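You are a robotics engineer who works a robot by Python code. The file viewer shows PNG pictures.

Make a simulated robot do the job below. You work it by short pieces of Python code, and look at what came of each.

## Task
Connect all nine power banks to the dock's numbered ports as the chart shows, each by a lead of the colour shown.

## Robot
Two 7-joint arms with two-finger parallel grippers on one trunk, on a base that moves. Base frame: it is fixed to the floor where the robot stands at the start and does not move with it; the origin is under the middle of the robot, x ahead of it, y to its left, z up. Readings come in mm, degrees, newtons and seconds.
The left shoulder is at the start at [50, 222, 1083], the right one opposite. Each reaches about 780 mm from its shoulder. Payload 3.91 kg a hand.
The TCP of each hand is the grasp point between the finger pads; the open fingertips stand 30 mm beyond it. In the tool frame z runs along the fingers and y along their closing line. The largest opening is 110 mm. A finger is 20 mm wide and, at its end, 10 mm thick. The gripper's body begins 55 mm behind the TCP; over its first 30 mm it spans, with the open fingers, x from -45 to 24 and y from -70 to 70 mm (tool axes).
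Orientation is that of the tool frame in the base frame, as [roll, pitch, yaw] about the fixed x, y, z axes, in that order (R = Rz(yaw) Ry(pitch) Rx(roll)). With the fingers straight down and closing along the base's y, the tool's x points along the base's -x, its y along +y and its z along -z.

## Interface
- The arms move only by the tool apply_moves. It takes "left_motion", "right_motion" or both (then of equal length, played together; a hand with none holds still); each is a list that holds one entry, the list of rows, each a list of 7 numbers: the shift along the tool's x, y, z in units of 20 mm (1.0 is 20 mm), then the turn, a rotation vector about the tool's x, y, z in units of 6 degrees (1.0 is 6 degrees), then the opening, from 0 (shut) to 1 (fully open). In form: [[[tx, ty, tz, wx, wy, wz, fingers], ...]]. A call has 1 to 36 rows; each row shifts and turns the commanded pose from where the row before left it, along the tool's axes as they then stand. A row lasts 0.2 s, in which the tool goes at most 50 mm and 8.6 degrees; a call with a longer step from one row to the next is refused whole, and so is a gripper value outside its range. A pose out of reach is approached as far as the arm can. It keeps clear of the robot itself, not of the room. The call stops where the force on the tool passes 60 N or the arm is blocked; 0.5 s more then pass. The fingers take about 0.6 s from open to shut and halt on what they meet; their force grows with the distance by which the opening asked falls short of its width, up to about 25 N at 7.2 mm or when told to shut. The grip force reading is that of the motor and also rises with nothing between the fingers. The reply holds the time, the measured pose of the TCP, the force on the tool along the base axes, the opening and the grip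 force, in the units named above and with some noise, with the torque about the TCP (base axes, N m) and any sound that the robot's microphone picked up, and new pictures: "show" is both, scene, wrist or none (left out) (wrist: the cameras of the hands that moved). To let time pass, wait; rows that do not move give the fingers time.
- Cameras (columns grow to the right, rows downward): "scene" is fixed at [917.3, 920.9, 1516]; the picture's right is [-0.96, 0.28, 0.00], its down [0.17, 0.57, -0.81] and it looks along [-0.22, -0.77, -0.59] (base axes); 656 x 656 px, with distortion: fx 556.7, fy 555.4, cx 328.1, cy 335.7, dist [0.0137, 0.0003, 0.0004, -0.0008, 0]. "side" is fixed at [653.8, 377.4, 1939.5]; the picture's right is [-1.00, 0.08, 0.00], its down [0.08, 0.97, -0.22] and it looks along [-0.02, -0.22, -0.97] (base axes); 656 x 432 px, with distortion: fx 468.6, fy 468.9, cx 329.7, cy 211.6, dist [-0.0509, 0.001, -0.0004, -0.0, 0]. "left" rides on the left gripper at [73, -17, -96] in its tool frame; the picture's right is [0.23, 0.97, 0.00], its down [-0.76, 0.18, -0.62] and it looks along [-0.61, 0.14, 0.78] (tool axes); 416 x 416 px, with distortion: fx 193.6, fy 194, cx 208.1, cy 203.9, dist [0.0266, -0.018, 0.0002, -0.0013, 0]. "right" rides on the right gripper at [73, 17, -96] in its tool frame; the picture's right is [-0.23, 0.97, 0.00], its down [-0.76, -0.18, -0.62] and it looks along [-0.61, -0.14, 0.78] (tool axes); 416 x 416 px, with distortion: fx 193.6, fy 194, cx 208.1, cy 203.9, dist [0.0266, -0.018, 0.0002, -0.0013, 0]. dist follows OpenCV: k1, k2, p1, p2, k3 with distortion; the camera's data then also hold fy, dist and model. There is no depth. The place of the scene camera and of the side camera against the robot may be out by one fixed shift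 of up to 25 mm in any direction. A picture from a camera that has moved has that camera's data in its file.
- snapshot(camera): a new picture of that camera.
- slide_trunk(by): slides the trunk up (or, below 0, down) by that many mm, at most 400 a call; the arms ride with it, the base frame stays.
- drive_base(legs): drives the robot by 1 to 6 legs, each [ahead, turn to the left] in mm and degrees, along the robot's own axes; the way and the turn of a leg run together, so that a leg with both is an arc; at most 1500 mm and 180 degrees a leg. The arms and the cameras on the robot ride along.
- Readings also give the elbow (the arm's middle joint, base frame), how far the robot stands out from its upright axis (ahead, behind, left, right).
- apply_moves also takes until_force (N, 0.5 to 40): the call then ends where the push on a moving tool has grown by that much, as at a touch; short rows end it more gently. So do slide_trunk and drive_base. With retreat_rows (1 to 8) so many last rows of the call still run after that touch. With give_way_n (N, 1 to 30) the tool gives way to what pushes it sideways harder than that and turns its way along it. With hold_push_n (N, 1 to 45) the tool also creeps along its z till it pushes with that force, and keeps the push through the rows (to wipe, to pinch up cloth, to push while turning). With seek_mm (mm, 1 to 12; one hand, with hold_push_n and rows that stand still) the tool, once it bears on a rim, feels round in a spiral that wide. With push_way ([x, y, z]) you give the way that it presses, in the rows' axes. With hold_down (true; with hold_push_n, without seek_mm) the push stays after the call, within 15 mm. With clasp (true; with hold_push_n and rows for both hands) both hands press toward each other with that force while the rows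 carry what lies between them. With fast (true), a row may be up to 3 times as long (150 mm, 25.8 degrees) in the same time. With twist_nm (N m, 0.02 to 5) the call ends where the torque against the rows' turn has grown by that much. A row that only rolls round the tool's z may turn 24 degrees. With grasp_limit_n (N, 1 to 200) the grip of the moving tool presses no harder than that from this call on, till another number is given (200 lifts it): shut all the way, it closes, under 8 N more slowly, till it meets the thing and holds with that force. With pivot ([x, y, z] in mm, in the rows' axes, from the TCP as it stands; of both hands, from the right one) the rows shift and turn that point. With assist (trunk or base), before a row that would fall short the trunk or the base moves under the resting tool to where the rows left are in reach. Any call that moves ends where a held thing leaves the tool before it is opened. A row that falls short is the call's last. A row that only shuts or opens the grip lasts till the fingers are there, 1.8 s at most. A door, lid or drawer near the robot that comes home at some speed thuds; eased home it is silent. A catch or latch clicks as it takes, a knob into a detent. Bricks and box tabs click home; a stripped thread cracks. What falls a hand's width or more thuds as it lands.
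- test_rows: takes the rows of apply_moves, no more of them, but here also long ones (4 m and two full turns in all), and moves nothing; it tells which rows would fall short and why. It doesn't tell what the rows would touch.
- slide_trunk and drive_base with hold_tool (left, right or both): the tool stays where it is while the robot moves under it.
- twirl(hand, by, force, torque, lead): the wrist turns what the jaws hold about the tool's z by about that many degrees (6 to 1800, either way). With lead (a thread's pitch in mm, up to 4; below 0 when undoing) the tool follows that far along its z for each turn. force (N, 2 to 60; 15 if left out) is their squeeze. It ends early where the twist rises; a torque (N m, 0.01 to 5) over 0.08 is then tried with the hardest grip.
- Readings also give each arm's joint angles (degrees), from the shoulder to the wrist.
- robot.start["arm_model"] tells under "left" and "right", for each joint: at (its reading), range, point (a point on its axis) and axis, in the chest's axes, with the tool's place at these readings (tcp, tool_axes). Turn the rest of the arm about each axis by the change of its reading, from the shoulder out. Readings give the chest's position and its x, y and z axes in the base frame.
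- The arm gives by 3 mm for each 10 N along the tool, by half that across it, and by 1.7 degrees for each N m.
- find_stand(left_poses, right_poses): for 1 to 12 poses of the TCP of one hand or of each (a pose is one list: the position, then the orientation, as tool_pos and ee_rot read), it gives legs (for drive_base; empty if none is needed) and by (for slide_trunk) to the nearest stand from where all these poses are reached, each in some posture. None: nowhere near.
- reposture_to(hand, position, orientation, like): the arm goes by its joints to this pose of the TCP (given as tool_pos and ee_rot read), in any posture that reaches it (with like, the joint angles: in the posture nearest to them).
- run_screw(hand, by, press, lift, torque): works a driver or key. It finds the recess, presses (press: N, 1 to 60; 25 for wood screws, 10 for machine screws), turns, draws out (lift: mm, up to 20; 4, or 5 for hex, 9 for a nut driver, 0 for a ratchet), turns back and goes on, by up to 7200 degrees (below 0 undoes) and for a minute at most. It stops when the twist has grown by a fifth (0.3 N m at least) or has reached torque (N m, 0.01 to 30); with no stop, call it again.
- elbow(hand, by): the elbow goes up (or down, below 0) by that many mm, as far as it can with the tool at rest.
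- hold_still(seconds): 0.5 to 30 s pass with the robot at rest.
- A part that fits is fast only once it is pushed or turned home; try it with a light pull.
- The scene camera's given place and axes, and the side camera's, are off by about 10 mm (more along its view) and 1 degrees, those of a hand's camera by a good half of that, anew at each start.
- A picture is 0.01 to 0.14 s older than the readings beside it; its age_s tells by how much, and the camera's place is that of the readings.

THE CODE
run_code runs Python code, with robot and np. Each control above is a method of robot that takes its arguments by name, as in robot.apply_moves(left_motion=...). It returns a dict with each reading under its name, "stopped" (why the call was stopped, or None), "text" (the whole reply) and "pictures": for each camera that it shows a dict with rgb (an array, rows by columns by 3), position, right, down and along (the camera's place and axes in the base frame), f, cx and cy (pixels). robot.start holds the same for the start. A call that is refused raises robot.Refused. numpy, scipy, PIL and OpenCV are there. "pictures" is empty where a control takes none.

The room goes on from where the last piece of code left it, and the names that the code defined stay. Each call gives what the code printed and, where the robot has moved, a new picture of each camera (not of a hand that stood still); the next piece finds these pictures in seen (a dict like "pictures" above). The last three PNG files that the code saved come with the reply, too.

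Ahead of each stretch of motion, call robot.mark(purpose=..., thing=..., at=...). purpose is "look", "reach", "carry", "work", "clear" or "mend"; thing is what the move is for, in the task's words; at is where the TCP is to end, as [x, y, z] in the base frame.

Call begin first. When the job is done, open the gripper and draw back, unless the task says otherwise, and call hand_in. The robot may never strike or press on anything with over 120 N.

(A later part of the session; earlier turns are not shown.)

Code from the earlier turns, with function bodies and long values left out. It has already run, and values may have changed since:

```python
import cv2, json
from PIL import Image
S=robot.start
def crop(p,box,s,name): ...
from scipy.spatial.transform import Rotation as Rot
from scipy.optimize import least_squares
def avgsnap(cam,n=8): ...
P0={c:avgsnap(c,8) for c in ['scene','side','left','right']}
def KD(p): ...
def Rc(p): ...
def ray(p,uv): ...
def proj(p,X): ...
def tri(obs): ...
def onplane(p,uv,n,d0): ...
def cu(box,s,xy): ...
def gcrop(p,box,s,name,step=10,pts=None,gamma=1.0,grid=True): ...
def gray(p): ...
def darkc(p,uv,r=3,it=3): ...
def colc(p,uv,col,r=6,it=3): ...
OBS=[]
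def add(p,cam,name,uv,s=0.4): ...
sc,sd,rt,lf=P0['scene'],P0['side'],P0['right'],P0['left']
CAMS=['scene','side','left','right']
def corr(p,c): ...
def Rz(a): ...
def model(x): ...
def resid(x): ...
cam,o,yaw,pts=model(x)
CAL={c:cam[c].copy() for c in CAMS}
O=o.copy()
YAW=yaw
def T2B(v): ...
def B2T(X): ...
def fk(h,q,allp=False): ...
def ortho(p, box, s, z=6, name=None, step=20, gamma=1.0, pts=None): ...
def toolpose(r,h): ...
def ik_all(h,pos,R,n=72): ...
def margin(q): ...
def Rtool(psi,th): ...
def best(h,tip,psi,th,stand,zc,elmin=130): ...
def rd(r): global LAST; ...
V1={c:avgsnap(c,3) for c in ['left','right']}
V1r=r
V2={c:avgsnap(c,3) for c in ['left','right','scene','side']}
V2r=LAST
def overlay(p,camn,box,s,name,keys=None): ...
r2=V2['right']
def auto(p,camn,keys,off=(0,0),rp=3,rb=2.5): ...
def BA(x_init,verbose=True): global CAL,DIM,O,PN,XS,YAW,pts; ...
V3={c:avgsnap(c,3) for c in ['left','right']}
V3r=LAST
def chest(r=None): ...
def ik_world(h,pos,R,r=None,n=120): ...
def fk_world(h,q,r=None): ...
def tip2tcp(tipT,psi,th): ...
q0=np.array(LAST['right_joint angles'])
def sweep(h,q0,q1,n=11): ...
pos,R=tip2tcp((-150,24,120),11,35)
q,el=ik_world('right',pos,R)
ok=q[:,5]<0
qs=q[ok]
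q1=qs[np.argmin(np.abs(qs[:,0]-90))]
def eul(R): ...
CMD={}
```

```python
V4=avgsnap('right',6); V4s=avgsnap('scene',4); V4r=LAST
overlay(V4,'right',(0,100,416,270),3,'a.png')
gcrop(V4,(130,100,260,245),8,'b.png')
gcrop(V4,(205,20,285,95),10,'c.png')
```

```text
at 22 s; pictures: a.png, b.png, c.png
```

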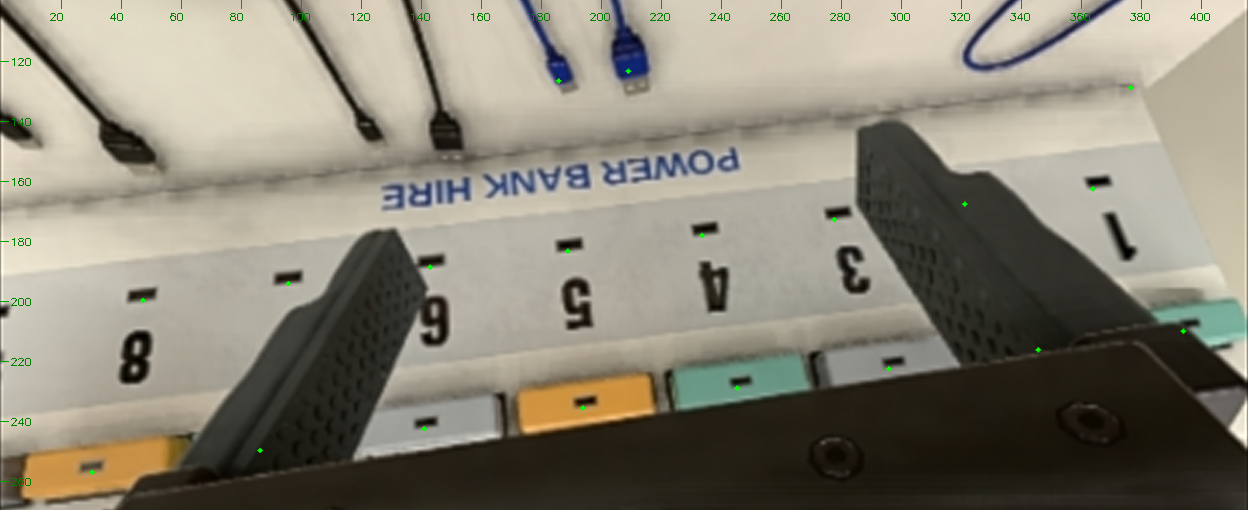

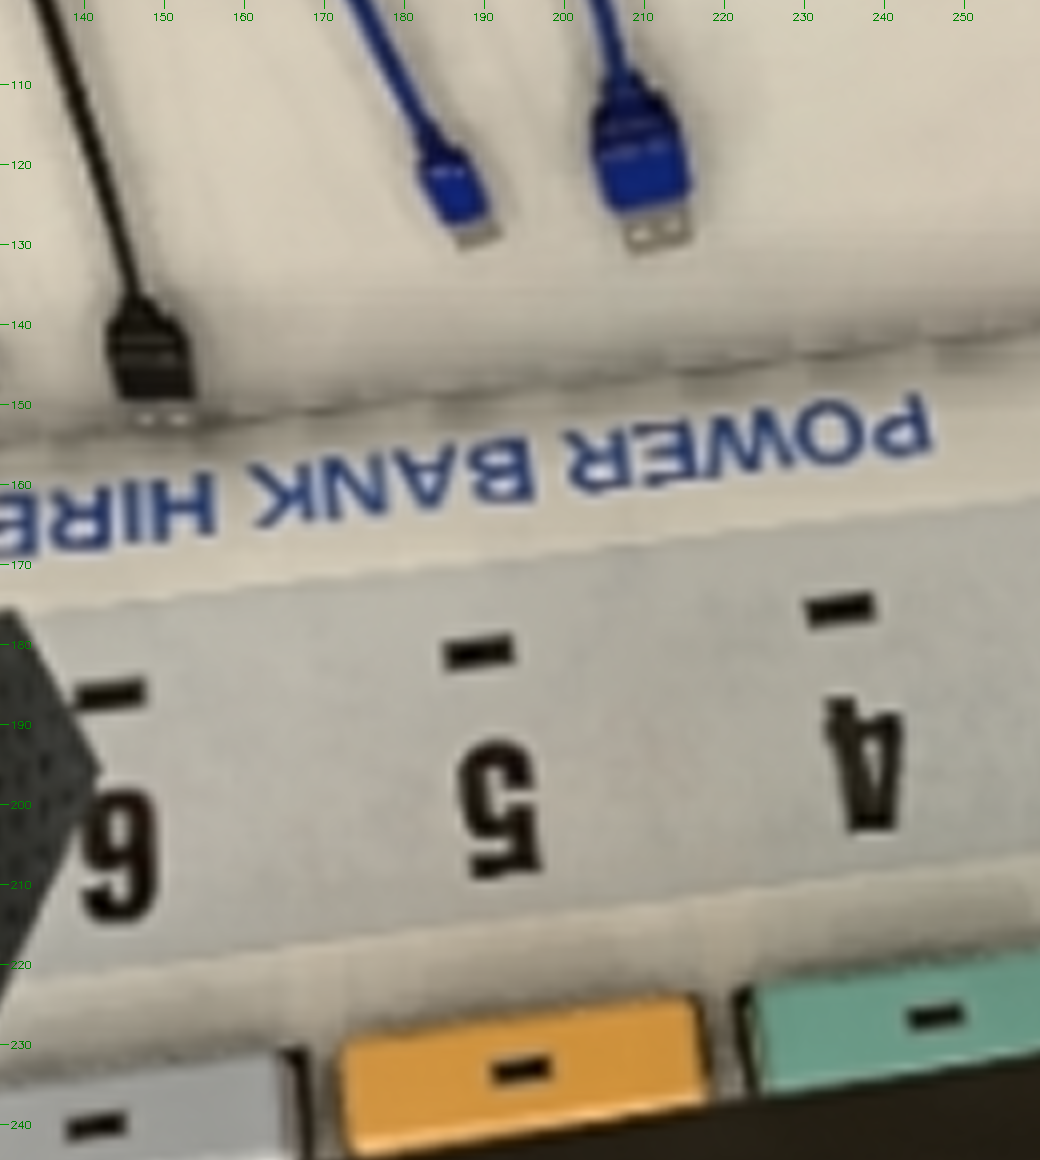

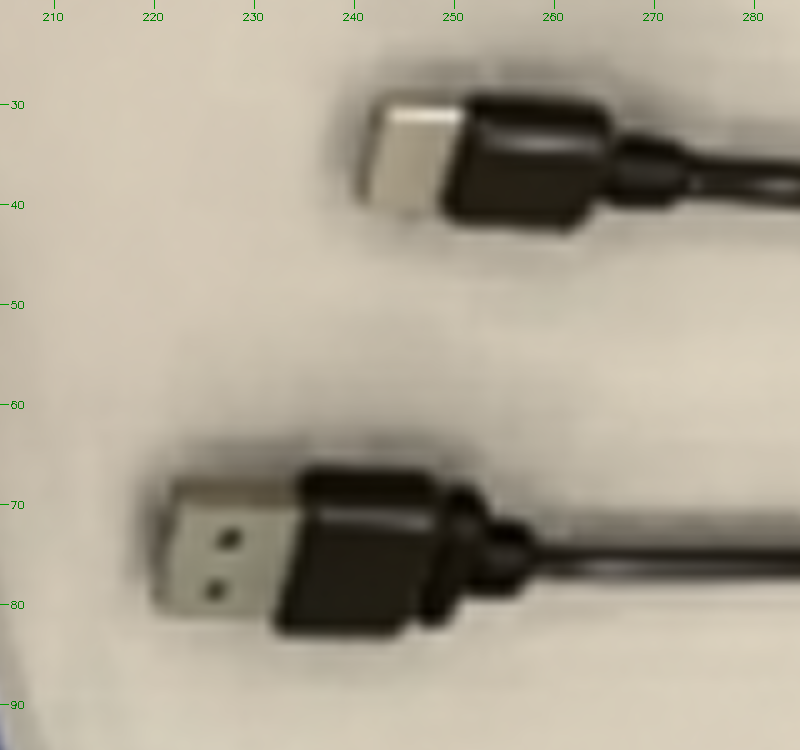

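```python
auto(V4,'right','p8 p7 p5 p4 p3 p1'.split(),(0.3,-1.7),6)
auto(V4,'right','b8 b6 b5 b4 b3'.split(),(1,-2),rb=4.5)
for i,ob in enumerate(OBS):
    if ob[0] is V4: OBS[i]=(ob[0],ob[1],ob[2],ob[3],0.15)
BA(XS)
q=corr(V4,CAL['right'])
ortho(q,(-180,-105,40,115),12,z=7,name='a.png',step=5)
ortho(q,(-100,-30,-10,60),12,z=7,name='b.png',step=5)
```

```text
{'scene': array([21.15, 22.32, 14.2 ,  0.22, -0.13, -0.66]), 'side': array([ 6.54, 12.61, -3.3 ,  0.56,  0.41, -0.54]), 'left': array([ 1.49, -0.41,  7.97,  0.43,  0.48, -0.27]), 'right': array([-0.96,  2.71,  0.87, -0.06,  0.07, -0.08])} 
 [835.64 120.08 798.39] -27.34657039880482 [  72.     59.96  145.12   16.    333.69  198.99 -319.99 -349.08  349.04]
scene 35 rms 0.26 []
right 14 rms 0.21 []
left 11 rms 0.1 []
side 19 rms 0.29 []
right 13 rms 0.17 []
left 13 rms 0.09 []
right 16 rms 0.15 []
left 17 rms 0.1 []
right 11 rms 0.16 []
left 20 rms 0.09 []
right 11 rms 0.06 []
[[-0.34 -0.19 -0.14  0.02 -0.03 -0.  ]
 [ 0.32  0.22  0.24 -0.01  0.04 -0.03]
 [ 0.42  0.2   0.17 -0.01  0.02 -0.04]
 [-0.02 -0.14  0.05  0.01  0.01 -0.01]
 [-0.08 -0.46 -0.54  0.04  0.02 -0.03]
 [-0.05 -0.09  0.3   0.   -0.01  0.03]
 [ 0.43  0.22  0.13 -0.02  0.02  0.03]
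 [-0.09 -0.04 -0.27  0.01 -0.03  0.  ]
 [-0.55  0.46  0.45 -0.03 -0.02  0.04]]
[2.4  2.31 2.55 0.16 0.16 0.12 2.06 2.21 1.93 0.15 0.11 0.08 1.76 2.13 2.4  0.12 0.15 0.65 0.7  0.27 0.87 0.96 0.8  1.21 1.  ]
at 22 s; pictures: a.png, b.png
```

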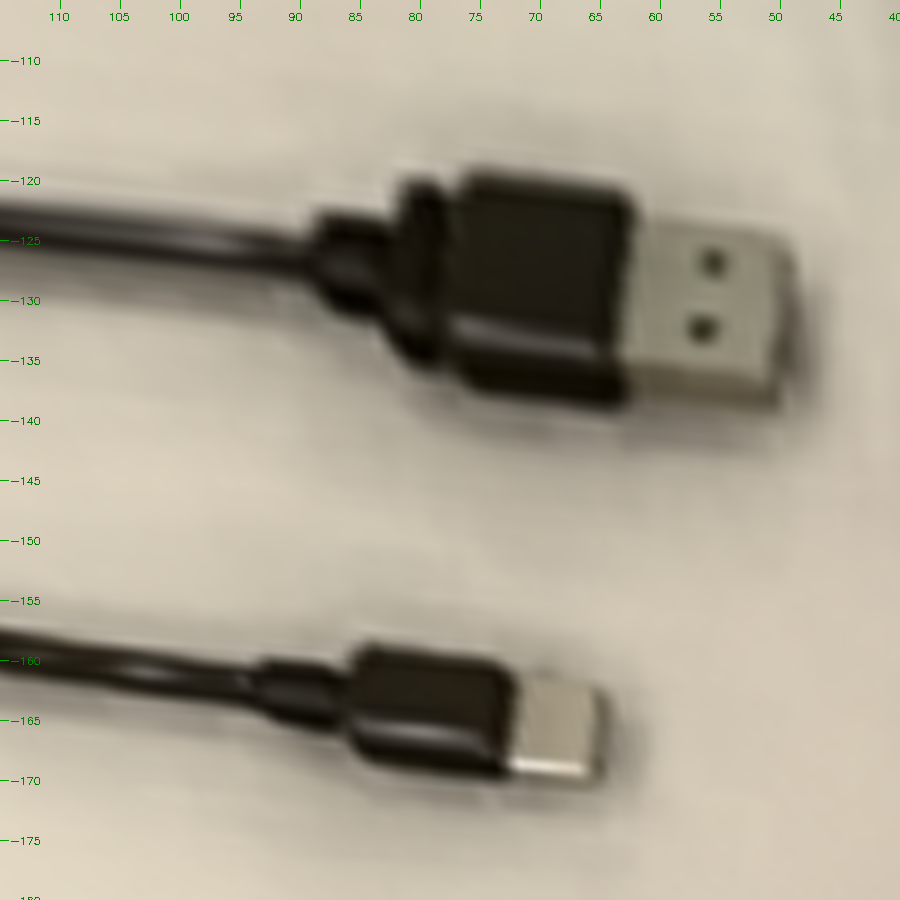

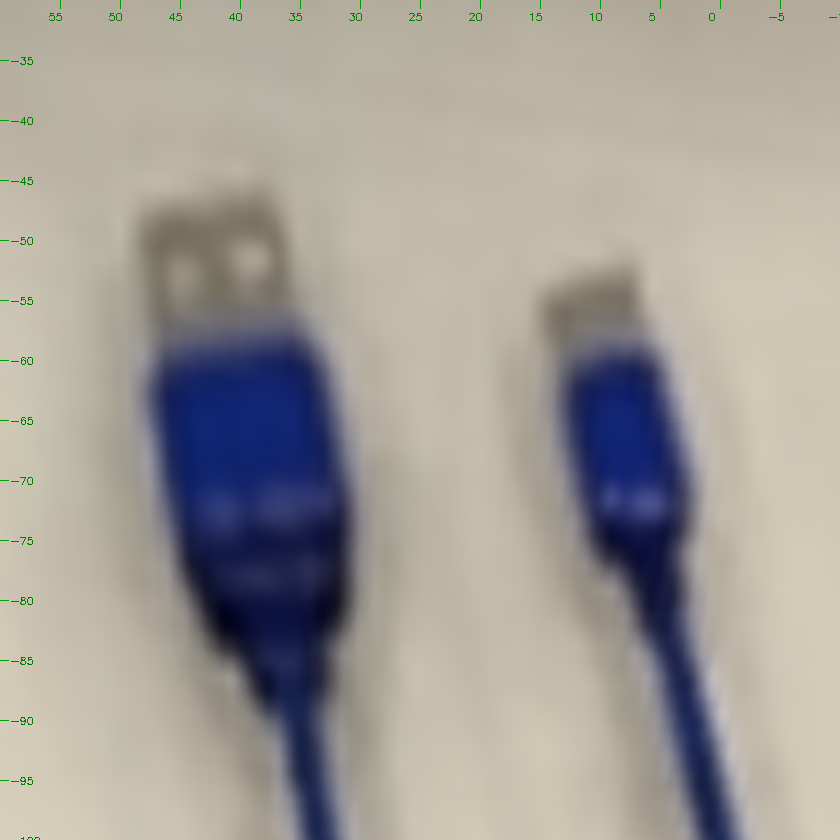

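```python
def boxedges(x0,x1,y0,y1,z0,z1):
    c=np.array([[x,y,z] for x in(x0,x1) for y in(y0,y1) for z in(z0,z1)],float)
    return [(c[i],c[j]) for i in range(8) for j in range(i+1,8) if bin(i^j).count('1')==1]
def drawseg(c,box,s,q,segs,col=(0,255,0)):
    for a,b in segs:
        uv=proj(q,np.linspace(a,b,6)); P=((uv-[box[0],box[1]]+.5)*s-.5)*16
        if np.abs(P).max()<1e6: cv2.polylines(c,[P.astype(np.int32)],False,col,1,cv2.LINE_AA,4)
    return c
def gripsegs(w):
    return boxedges(-10,10,w/2,w/2+10,10,30)+boxedges(-10,10,-w/2-10,-w/2,10,30)+boxedges(-24,24,-55,55,-80,-65)+boxedges(-45,-24,-15,15,-110,-70)
def showgrip(p,camn,t,R,box,s,name,w=110,gamma=.6):
    c=gcrop(p,box,s,None,20,gamma=gamma); drawseg(c,box,s,corr(p,CAL[camn]),[(t+R@a,t+R@b) for a,b in gripsegs(w)]); Image.fromarray(c).save(name)
t,R=toolpose(V2r,'right'); showgrip(V2['scene'],'scene',t,R,(240,0,380,170),6,'a.png')
t,R=CMD['right']; showgrip(V4s,'scene',t,R,(300,260,430,385),8,'b.png')
showgrip(V4,'right',t,R,(0,110,416,340),3,'c.png')
```

```text
at 22 s; pictures: a.png, b.png, c.png
```

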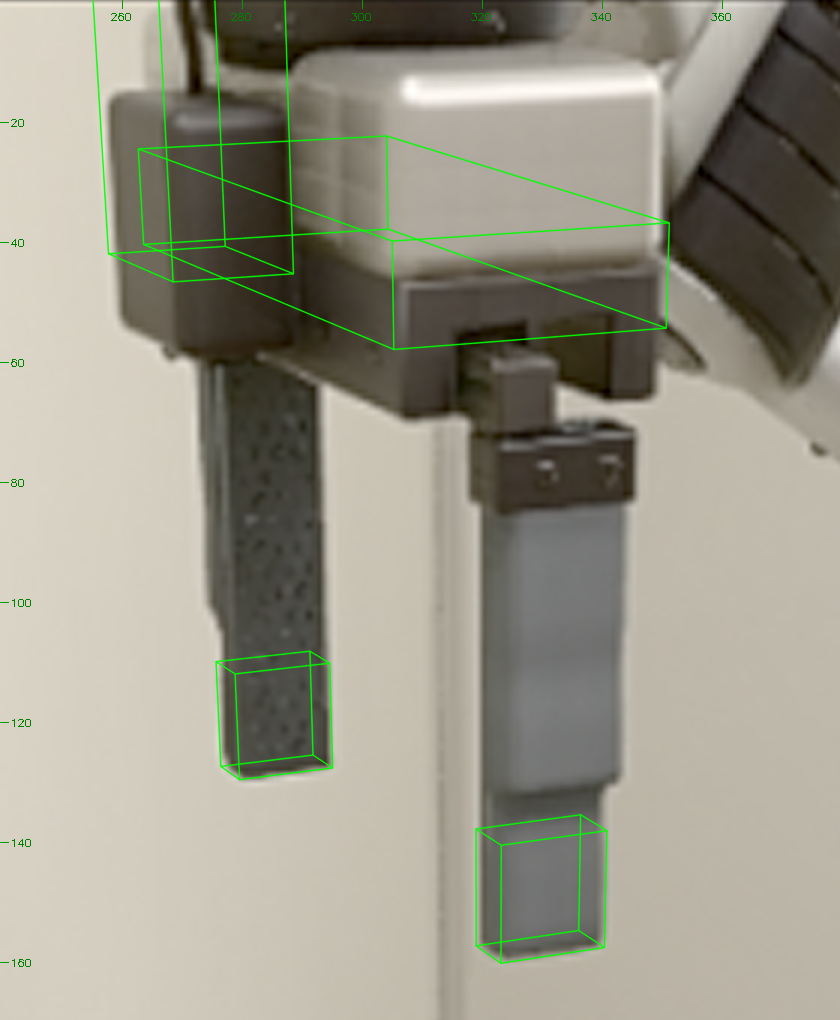

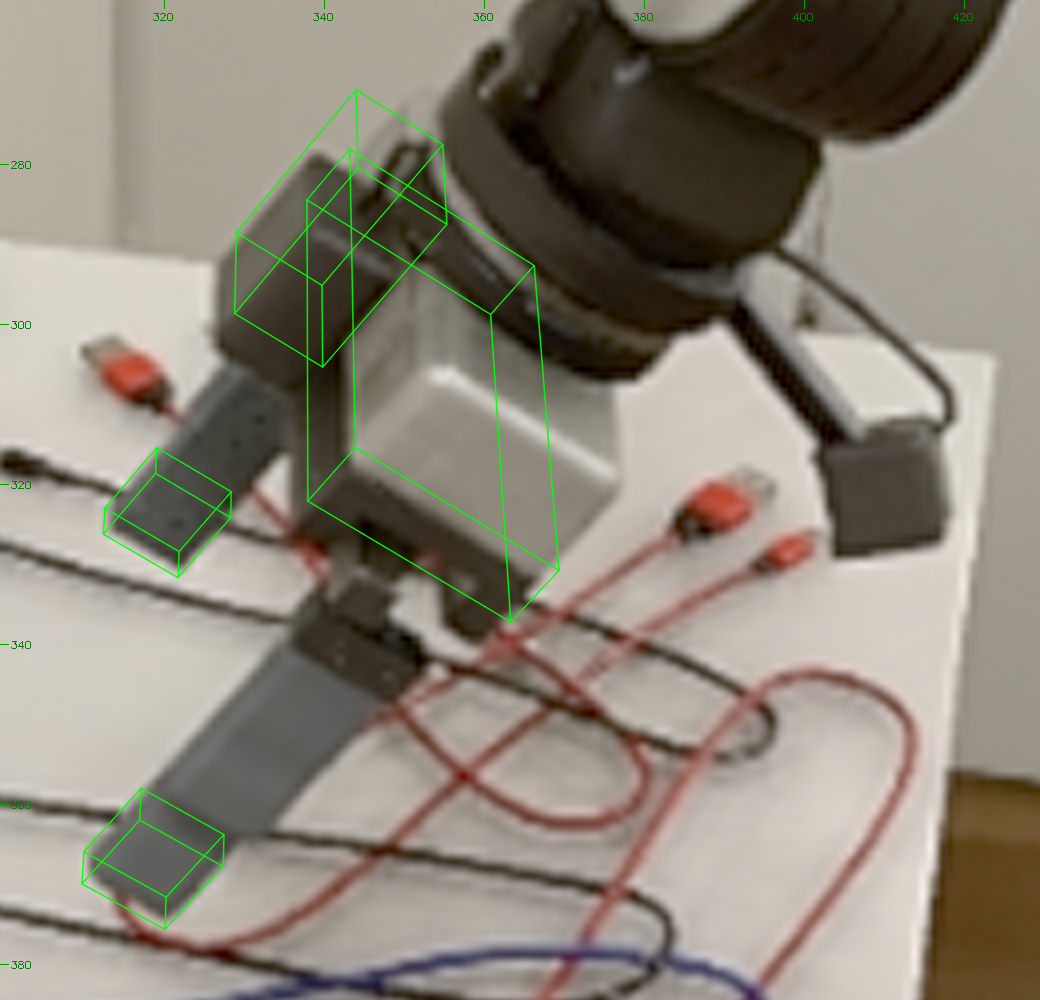

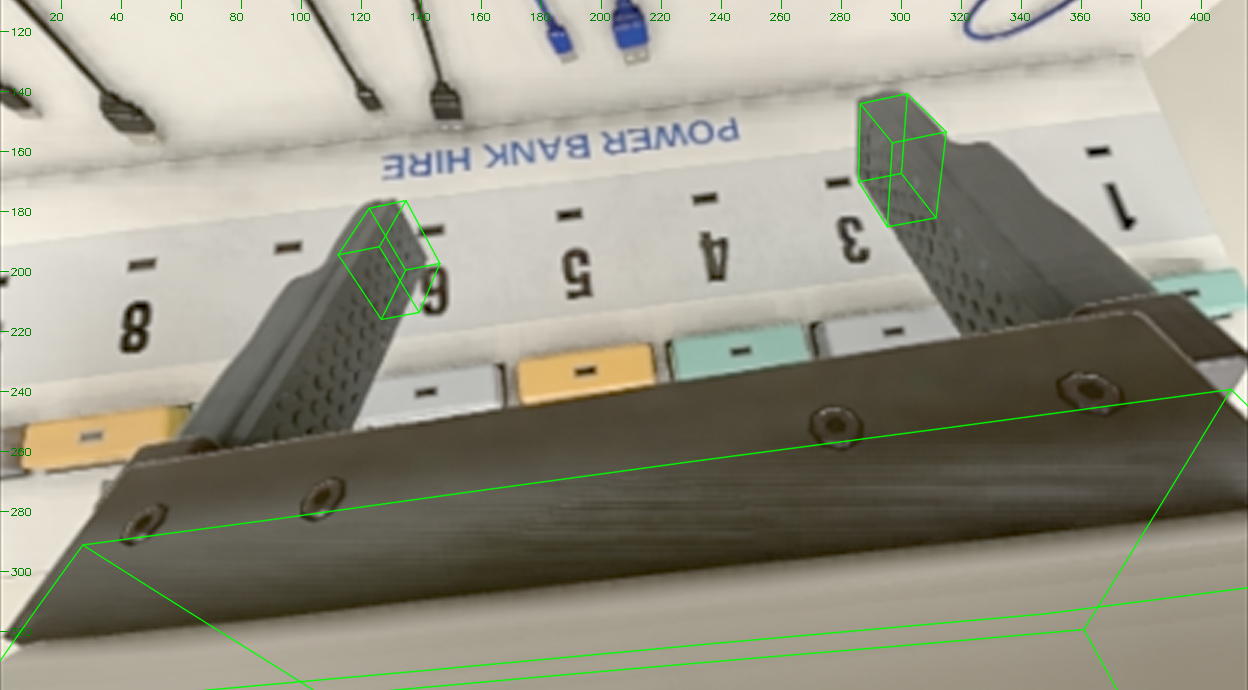

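```python
def hcat(ims,name):
    H=max(i.shape[0] for i in ims); c=np.hstack([np.pad(i,((0,H-i.shape[0]),(0,4),(0,0))) for i in ims]); Image.fromarray(c).save(name); 
hcat([gcrop(P0['right'],(110,168,150,208),14,None,5,gamma=.7),gcrop(V4,(275,132,315,178),14,None,5,gamma=.7)],'a.png')
hcat([gcrop(V2['left'],(95,135,135,181),14,None,5,gamma=.7),gcrop(V3['left'],(262,172,302,212),14,None,5,gamma=.6)],'b.png')
for h,L in [('right',[(S,P0['right']),(V1r,V1['right']),(V2r,V2['right']),(V3r,V3['right']),(V4r,V4)]),('left',[(S,P0['left']),(V1r,V1['left']),(V2r,V2['left']),(V3r,V3['left'])])]:
    M=[];Pp=[]
    for r_,p in L:
        t,R=toolpose(r_,h); M.append((R.T@Rc(p)).T); Pp.append((p['position']-t)@R)
    print(h,np.mean(Pp,0)); print(np.round(np.mean(M,0),4).tolist())
```

```text
right [ 72.54  16.58 -95.7 ]
[[-0.2273, 0.9738, -0.0005], [-0.7614, -0.178, -0.6233], [-0.6071, -0.1414, 0.7819]]
left [ 72.48 -18.33 -97.81]
[[0.2269, 0.9739, 0.0005], [-0.7624, 0.1778, -0.6222], [-0.6061, 0.1408, 0.7828]]
at 22 s; pictures: a.png, b.png
```

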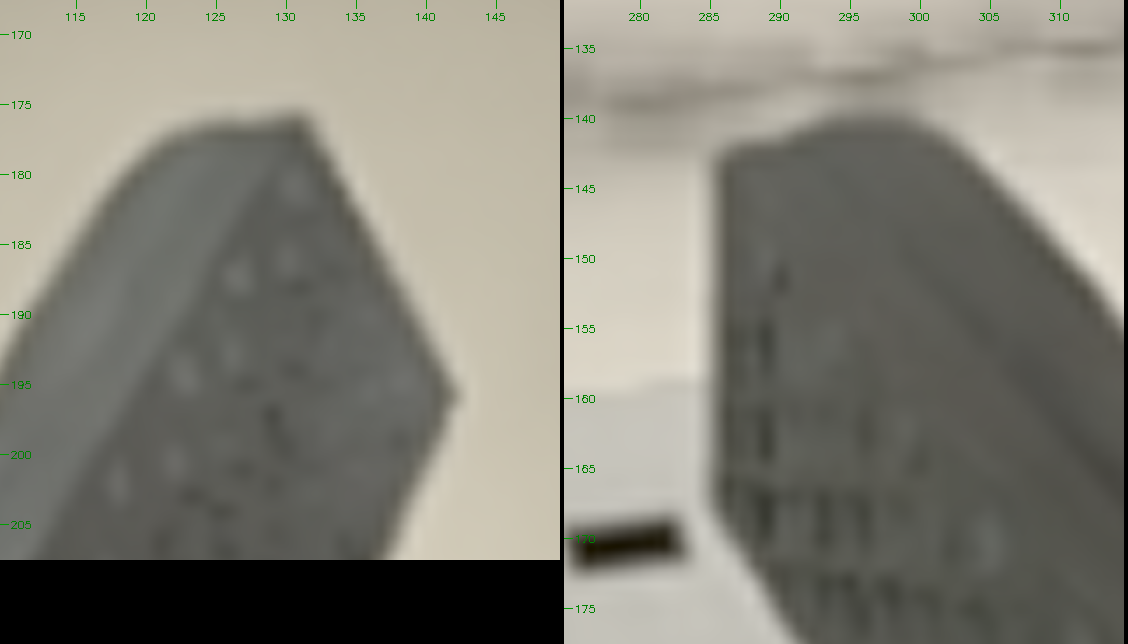

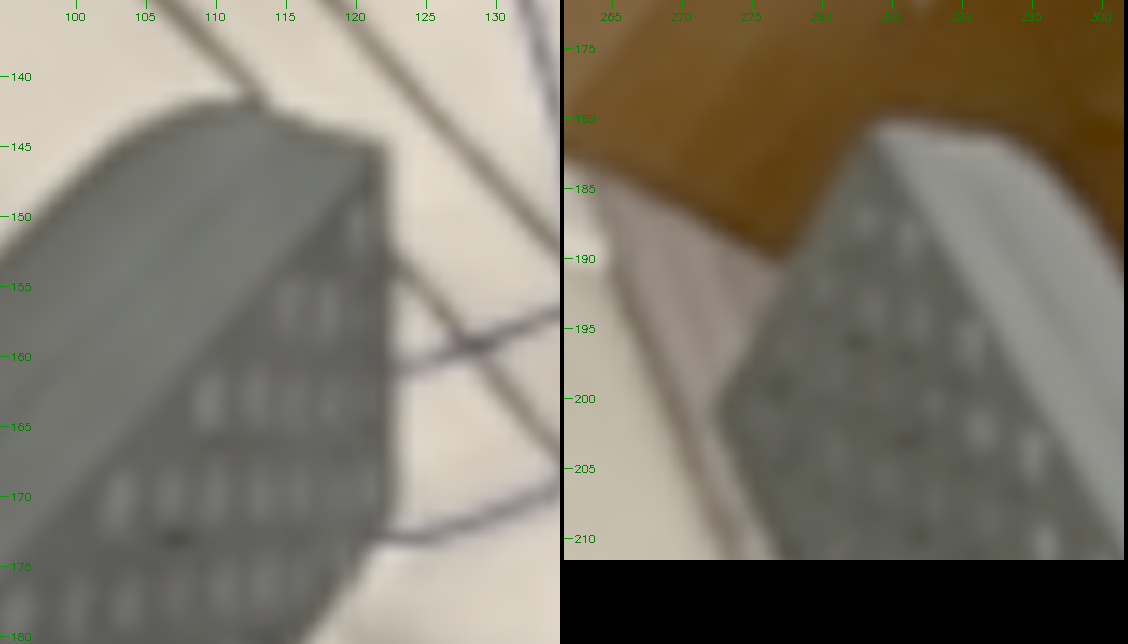

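```python
def nomcam(h):
    s=1 if h=='right' else -1
    al=np.array([-0.6066,-0.1411*s,0.7824]);al/=np.linalg.norm(al); rg=np.array([-0.2271*s,0.9739,0]);rg-=al*(rg@al);rg/=np.linalg.norm(rg)
    p={k:P0[h][k] for k in('f','fy','cx','cy','dist')}; p.update(position=np.array([73,17.*s,-96]),right=rg,down=np.cross(al,rg),along=al); return p
FC={'right':[((10,-55,30),(131.4,175.3)),((-10,-55,30),(142.5,195.8)),((10,55,30),(285.3,142.3)),((-10,55,30),(285.2,167.7))],
    'left':[((10,-55,30),(122.2,145.0)),((-10,-55,30),(122.9,170.6)),((10,55,30),(283.6,180.0)),((-10,55,30),(272.3,200.6))]}
def BA(x_init,verbose=True,fs=0.4):
    global CAL,O,YAW,pts,XS,DIM,PN
    pics=[];idx={}
    for ob in OBS:
        if id(ob[0]) not in idx: idx[id(ob[0])]=len(pics); pics.append([ob[0],ob[1],[],[],[]])
        e=pics[idx[id(ob[0])]]; e[2].append(ob[2]);e[3].append(ob[3]);e[4].append(ob[4])
    nb=len(x_init); hp=[i for i,e in enumerate(pics) if e[1] in('left','right')]
    def fres(cam,h): return proj(corr(nomcam(h),cam[h]),np.array([a for a,b in FC[h]],float))-np.array([b for a,b in FC[h]])
    def res(x):
        cam,o,yaw,pt=model(x); R=Rz(yaw); r=[]
        for i,e in enumerate(pics):
            c=cam[e[1]].copy()
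            if i in hp: j=nb+6*hp.index(i); c=c+x[j:j+6]
            r.append(((proj(corr(e[0],c),o+np.array([pt[n] for n in e[2]],float)@R.T)-np.array(e[3]))/np.array(e[4])[:,None]).ravel())
        for c in CAMS: r.append(np.r_[cam[c][:3]/(15 if c in('scene','side') else 3),cam[c][3:]/(1 if c in('scene','side') else .5)])
        r.append((x[nb:].reshape(-1,6)/[.8,.8,.8,.07,.07,.07]).ravel())
        for h in FC: r.append(fres(cam,h).ravel()/fs)
        r.append((x[28:32]-[72,60,145,16])/[.05,.3,.3,.1])
        return np.concatenate(r)
    s=least_squares(res,np.r_[x_init,np.zeros(6*len(hp))],loss='soft_l1')
    XS=s.x[:nb]; cam,O,YAW,pts=model(XS); CAL={c:cam[c].copy() for c in CAMS}; DIM=XS[28:37]; PN=s.x[nb:].reshape(-1,6)
    if verbose:
        print(CAL,'\n',O,YAW,DIM); r=res(s.x); k=0
        for e in pics:
            n=len(e[2]); rr=r[k:k+2*n].reshape(-1,2)*np.array(e[4])[:,None]; k+=2*n
            print(e[1],n,'rms',np.sqrt((rr**2).mean()).round(2),[(a,b.round(1).tolist()) for a,b,sg in zip(e[2],rr,e[4]) if np.abs(b).max()>2.5*sg],PN[hp.index(pics.index(e))] if False else '')
        print(PN); sdv=np.sqrt(np.diag(np.linalg.inv(s.jac.T@s.jac))); print(sdv[12:37])
        for h in FC: print(h,fres(cam,h).ravel(),corr(nomcam(h),cam[h])['position'])
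BA(XS)
from scipy.spatial.transform import Slerp
from scipy.interpolate import PchipInterpolator
GRIP={'left':1.0,'right':1.0}
def mkrows(h,poses,grips):
    p,R=CMD[h]; rows=[]
    for (p2,R2),g in zip(poses,grips):
        rows.append(np.r_[R.T@(p2-p)/20,np.degrees(Rot.from_matrix(R.T@R2).as_rotvec())/6,g].tolist()); p,R=p2,R2
    return rows
def cmdT(h):
    p,R=CMD[h]; Rt=Rz(YAW).T@R; tip=B2T(p+30*R[:,2])
    psi=np.degrees(np.arctan2(-Rt[0,1],Rt[1,1])); f=np.array([np.cos(np.radians(psi)),np.sin(np.radians(psi)),0])
    return np.r_[tip,psi,np.degrees(np.arctan2(Rt[:,2]@f,-Rt[2,2]))]
def path(h,wps,v=30,w=7.5,ease=True):
    # wps: rows of (X,Y,Z of the fingertips' middle in the table frame, yaw, tilt, opening mm)
    s0=np.r_[cmdT(h),GRIP[h]*110]; W=np.array([s0]+[np.array(a,float) for a in wps])
    W[0,3]+=360*np.round((PSI[h]-W[0,3])/360)
    d=np.diff(W,axis=0); c=np.maximum(np.maximum(np.linalg.norm(d[:,:3],axis=1)/v,np.hypot(d[:,3],d[:,4])/w),1e-3)
    u=np.r_[0,np.cumsum(c)]; F=PchipInterpolator(u,W); uu=np.linspace(0,u[-1],600); D=F(uu); dd=np.diff(D,axis=0)
    cost=np.r_[0,np.cumsum(np.maximum(np.maximum(np.linalg.norm(dd[:,:3],axis=1)/v,np.hypot(dd[:,3],dd[:,4])/w),1e-7))]
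    n=int(np.ceil(cost[-1]+(1.2 if ease else 0)-1e-3)); n=max(n,1); st=np.ones(n)
    if ease and n>2: st[0]=.5;st[-1]=.35
    cs=np.cumsum(st)/st.sum()*cost[-1]; Q=F(np.interp(cs,cost,uu)); Q[-1]=W[-1]; return Q
PSI={'right':11.,'left':0.}
def q2rows(h,Q):
    poses=[tip2tcp(a[:3],a[3],a[4]) for a in Q]; return poses,mkrows(h,poses,np.clip(Q[:,5]/110,0,1))
def status(r,h):
    t,R=toolpose(r,h); c,Rc_=CMD[h]; F=np.array(r[h+'_force'])@Rz(YAW)
    print('t=%.1f'%r['time'],h,'cmd',cmdT(h).round(2),'meas-cmd',((t-c)@Rz(YAW)).round(1),np.degrees(Rot.from_matrix(R@Rc_.T).as_rotvec()@Rz(YAW)).round(1),'F',F.round(1),'w',r[h+'_grip_width'],'gf',r[h+'_grip_force'],'q',np.round(r[h+'_joint angles']).astype(int).tolist(),'stop:',r['stopped'])
    L=r['text'].split('\n'); k=[i for i,l in enumerate(L) if l.startswith('chest axes')][0]
    for l in L[k+1:]:
        if not l.startswith('stops so far'): print('  >',l)
def run(h,Q,test=True,**kw):
    Q=np.array(Q,float); r=None
    for i in range(0,len(Q),36):
        poses,rows=q2rows(h,Q[i:i+36])
        if test:
            tr=robot.test_rows(**{h+'_motion':[rows]})
            if 'short' in tr['text'] and 'no row' not in tr['text'].lower(): print('TEST:',tr['text']); return None
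        r=rd(robot.apply_moves(**{h+'_motion':[rows]},**kw)); GRIP[h]=rows[-1][6]; PSI[h]=Q[i:i+36][-1,3]
        if r['stopped']: 
            CMD[h]=toolpose(r,h); status(r,h); return r
        CMD[h]=poses[-1]
    status(r,h); return r
print(cmdT('right'),pts['B1A'])
Q=path('right',[(-95,34,30,11,35,28)]); print(Q); print(robot.test_rows(right_motion=[q2rows('right',Q)[1]]))
```

```text
{'scene': array([18.49, 23.99, 14.23,  0.23, -0.12, -0.66]), 'side': array([ 4.44, 13.26, -1.96,  0.54,  0.38, -0.53]), 'left': array([ 1.19,  0.68, 10.21,  0.4 ,  0.49, -0.27]), 'right': array([ 0.39,  3.34,  3.67, -0.09,  0.07, -0.08])} 
 [838.29 120.55 797.45] -27.35409322492964 [  71.98   59.97  145.1    16.    333.53  198.81 -319.78 -348.85  348.88]
scene 35 rms 0.26 [] 
right 14 rms 0.22 [] 
left 11 rms 0.11 [] 
side 19 rms 0.29 [] 
right 13 rms 0.16 [] 
left 13 rms 0.1 [] 
right 16 rms 0.16 [] 
left 17 rms 0.12 [] 
right 11 rms 0.17 [] 
left 20 rms 0.1 [] 
right 11 rms 0.06 [] 
[[-0.42  0.07 -0.25  0.01 -0.03  0.  ]
 [ 0.29  0.23  0.27 -0.02  0.04 -0.02]
 [-0.04  0.41  0.05 -0.02 -0.01 -0.05]
 [-0.19 -0.1   0.    0.01 -0.01 -0.01]
 [-0.09 -0.25 -0.54  0.03  0.02 -0.03]
 [-0.04 -0.07  0.29  0.   -0.01  0.02]
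 [ 0.51  0.24 -0.09 -0.01  0.03  0.03]
 [ 0.12 -0.03 -0.18  0.01 -0.01  0.  ]
 [-0.37 -0.6   0.11  0.   -0.02  0.04]]
[0.29 0.49 0.43 0.09 0.08 0.09 0.3  0.39 0.41 0.09 0.09 0.07 0.71 0.7  0.78 0.1  0.05 0.22 0.22 0.09 0.63 0.75 0.57 1.05 0.76]
right [ 0.02 -0.4   0.67  0.49  0.03 -0.43 -0.4   0.81] [ 68.15  16.27 -95.21]
left [-0.06 -1.31  0.19  1.02  0.23 -0.39 -0.74  0.9 ] [ 66.56 -14.28 -88.43]
[-152.99   20.82  124.1    10.98   35.  ] [np.float64(-66.14873271475825), np.float64(38.87624135439273), 6]
[[-145.46   22.53  111.88   10.98   35.     99.35]
 [-130.4    25.95   87.44   10.99   35.     78.05]
 [-115.33   29.38   63.     10.99   35.     56.75]
 [-100.27   32.8    38.55   11.     35.     35.45]
 [ -95.     34.     30.     11.     35.     28.  ]]
{'stopped': None, 'text': 'every row is in reach', 'every row is in reach': '', 'pictures': {}}
at 22 s; pictures: scene, side
```

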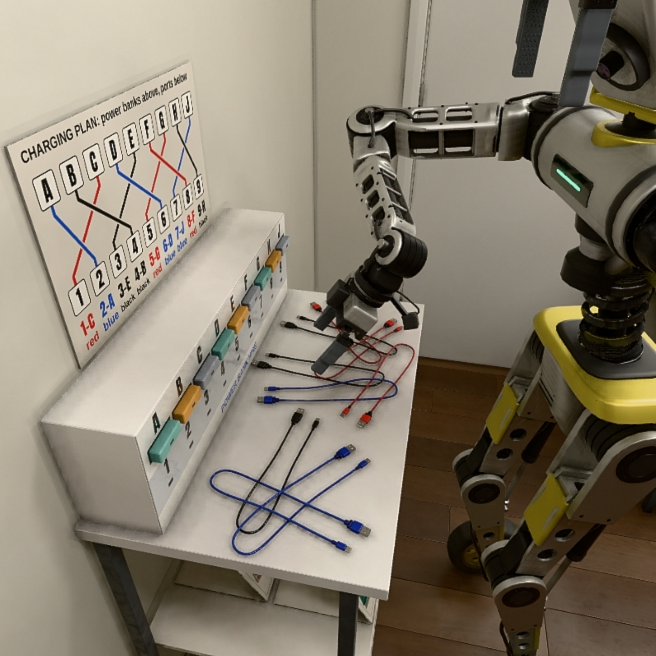

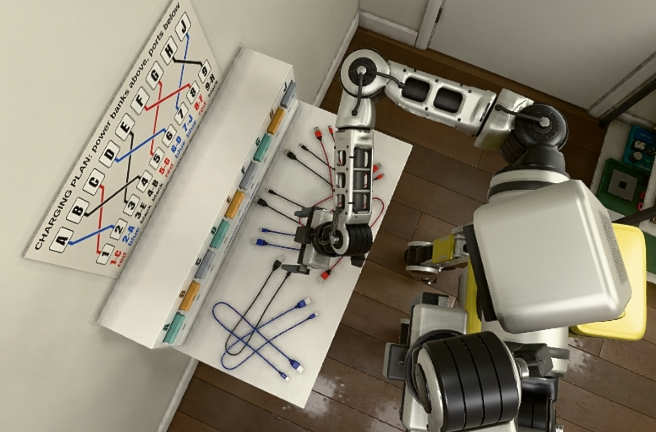

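```python
def run(h,Q,test=True,**kw):
    Q=np.array(Q,float); r=None
    for i in range(0,len(Q),36):
        poses,rows=q2rows(h,Q[i:i+36])
        if test:
            tr=robot.test_rows(**{h+'_motion':[rows]})
            if not tr['text'].startswith('every row is in reach'): print('TEST:',tr['text']); return None
        r=rd(robot.apply_moves(**{h+'_motion':[rows]},**kw)); GRIP[h]=rows[-1][6]; PSI[h]=Q[i:i+36][-1,3]
        if r['stopped']: 
            CMD[h]=toolpose(r,h); status(r,h); return r
        CMD[h]=poses[-1]
    status(r,h); return r
robot.mark(purpose='reach',thing='blue lead for 7-J, big plug',at=tip2tcp((-69,38.5,6.3),11,35)[0].tolist())
r=run('right',path('right',[(-84,35.7,27,11,35,28)]))
V5=avgsnap('right',4); V5r=LAST
overlay(V5,'right',(0,90,416,270),3,'a.png')
gcrop(V5,(160,110,260,220),9,'b.png')
```

```text
t=23.4 right cmd [-84.   35.7  27.   11.   35. ] meas-cmd [-1.5 -0.2  0.4] [0.2 0.  0. ] F [-0.3  1.3 -0.1] w 28.0 gf 0.1 q [76, 16, -115, 90, 36, -64, 103] stop: None
at 23 s; pictures: scene, right, side, a.png, b.png
```

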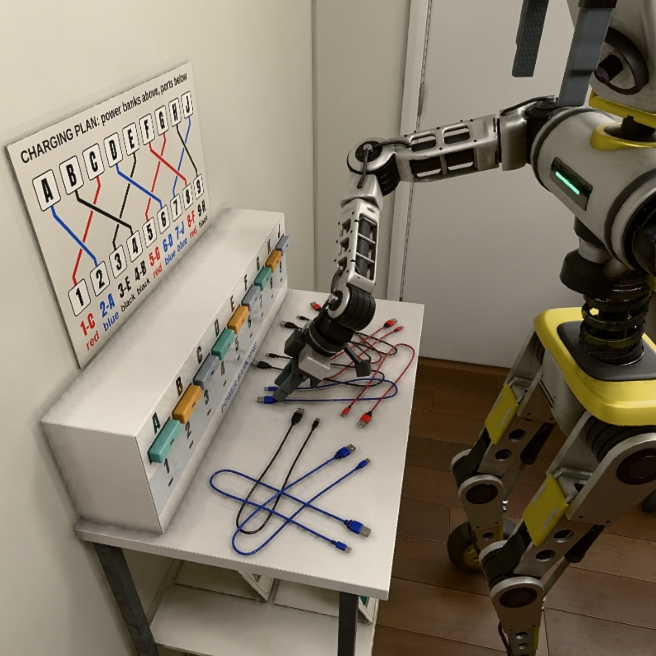

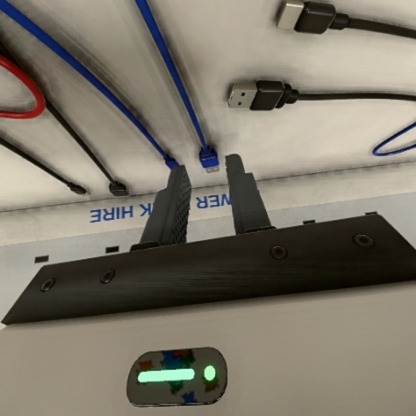

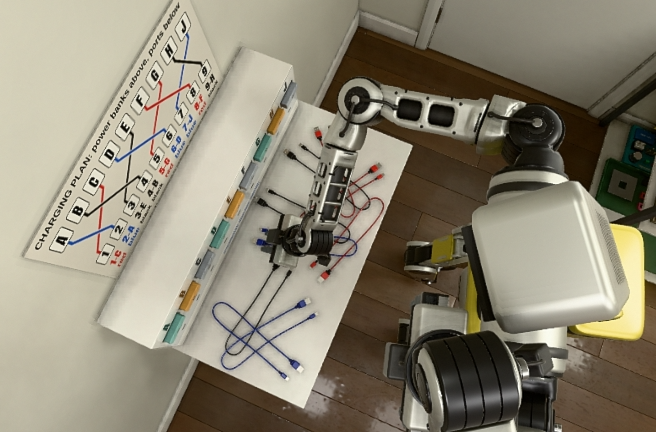

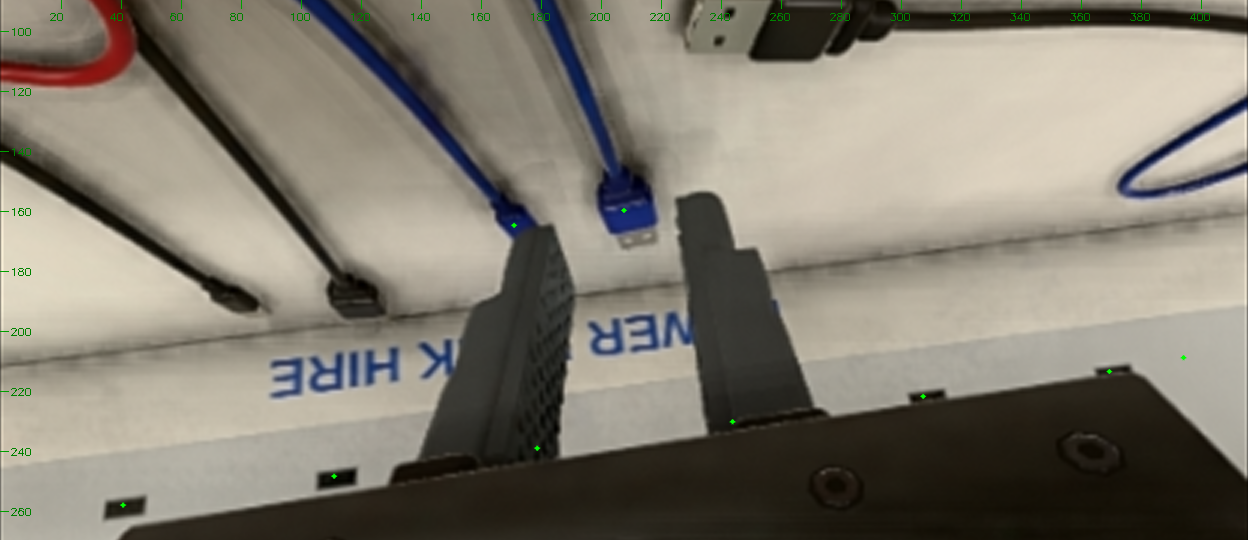

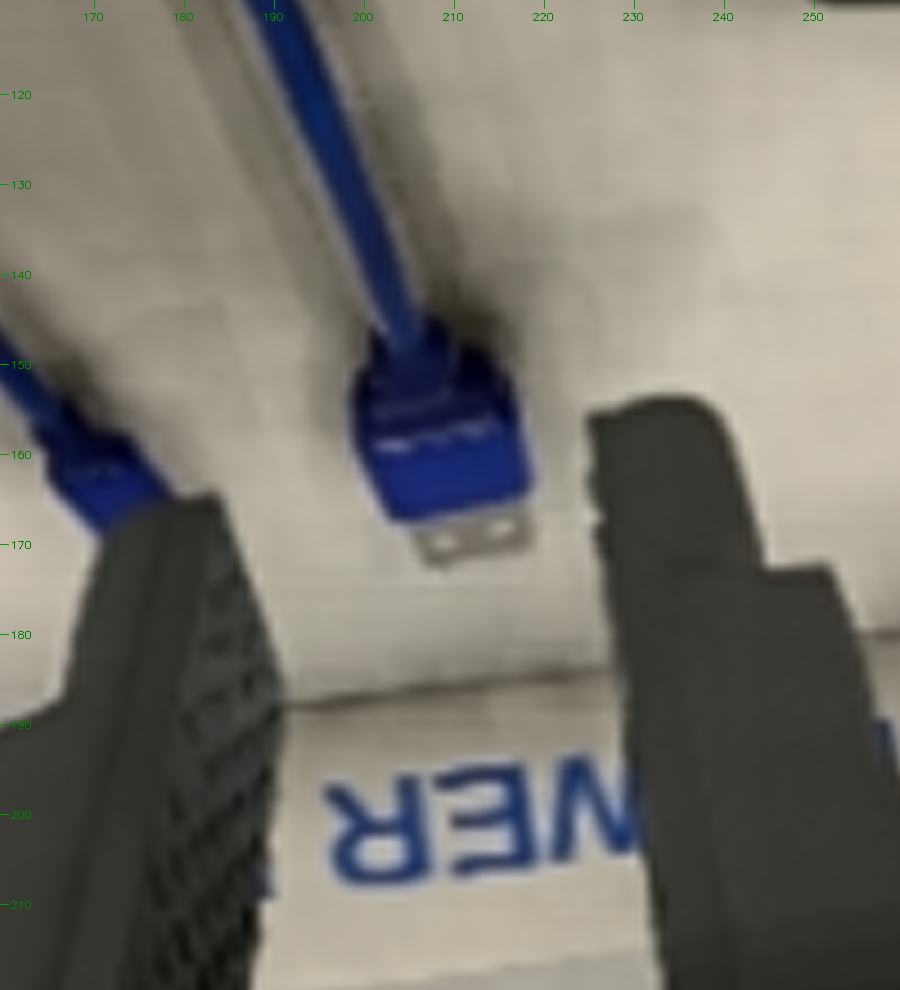

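```python
q=corr(V5,CAL['right'])
for k in ['p7','p6']: add(V5,'right',k,darkc(V5,proj(q,T2B(pts[k]))+[.7,.7],8),.2)
BA(XS,False); print(O,YAW,CAL['right'],PN[-1])
gcrop(V5,(220,68,310,120),12,'a.png',5,gamma=.6)
gcrop(V5,(270,0,360,45),12,'b.png',5,gamma=.6)
gcrop(V4,(212,22,282,90),14,'c.png',5,gamma=.6)
```

```text
[838.34 120.87 797.97] -27.335353849286008 [ 0.3   3.29  3.64 -0.1   0.1  -0.09] [-1.21 -1.19  0.39  0.02 -0.01 -0.01]
at 23 s; pictures: a.png, b.png, c.png
```

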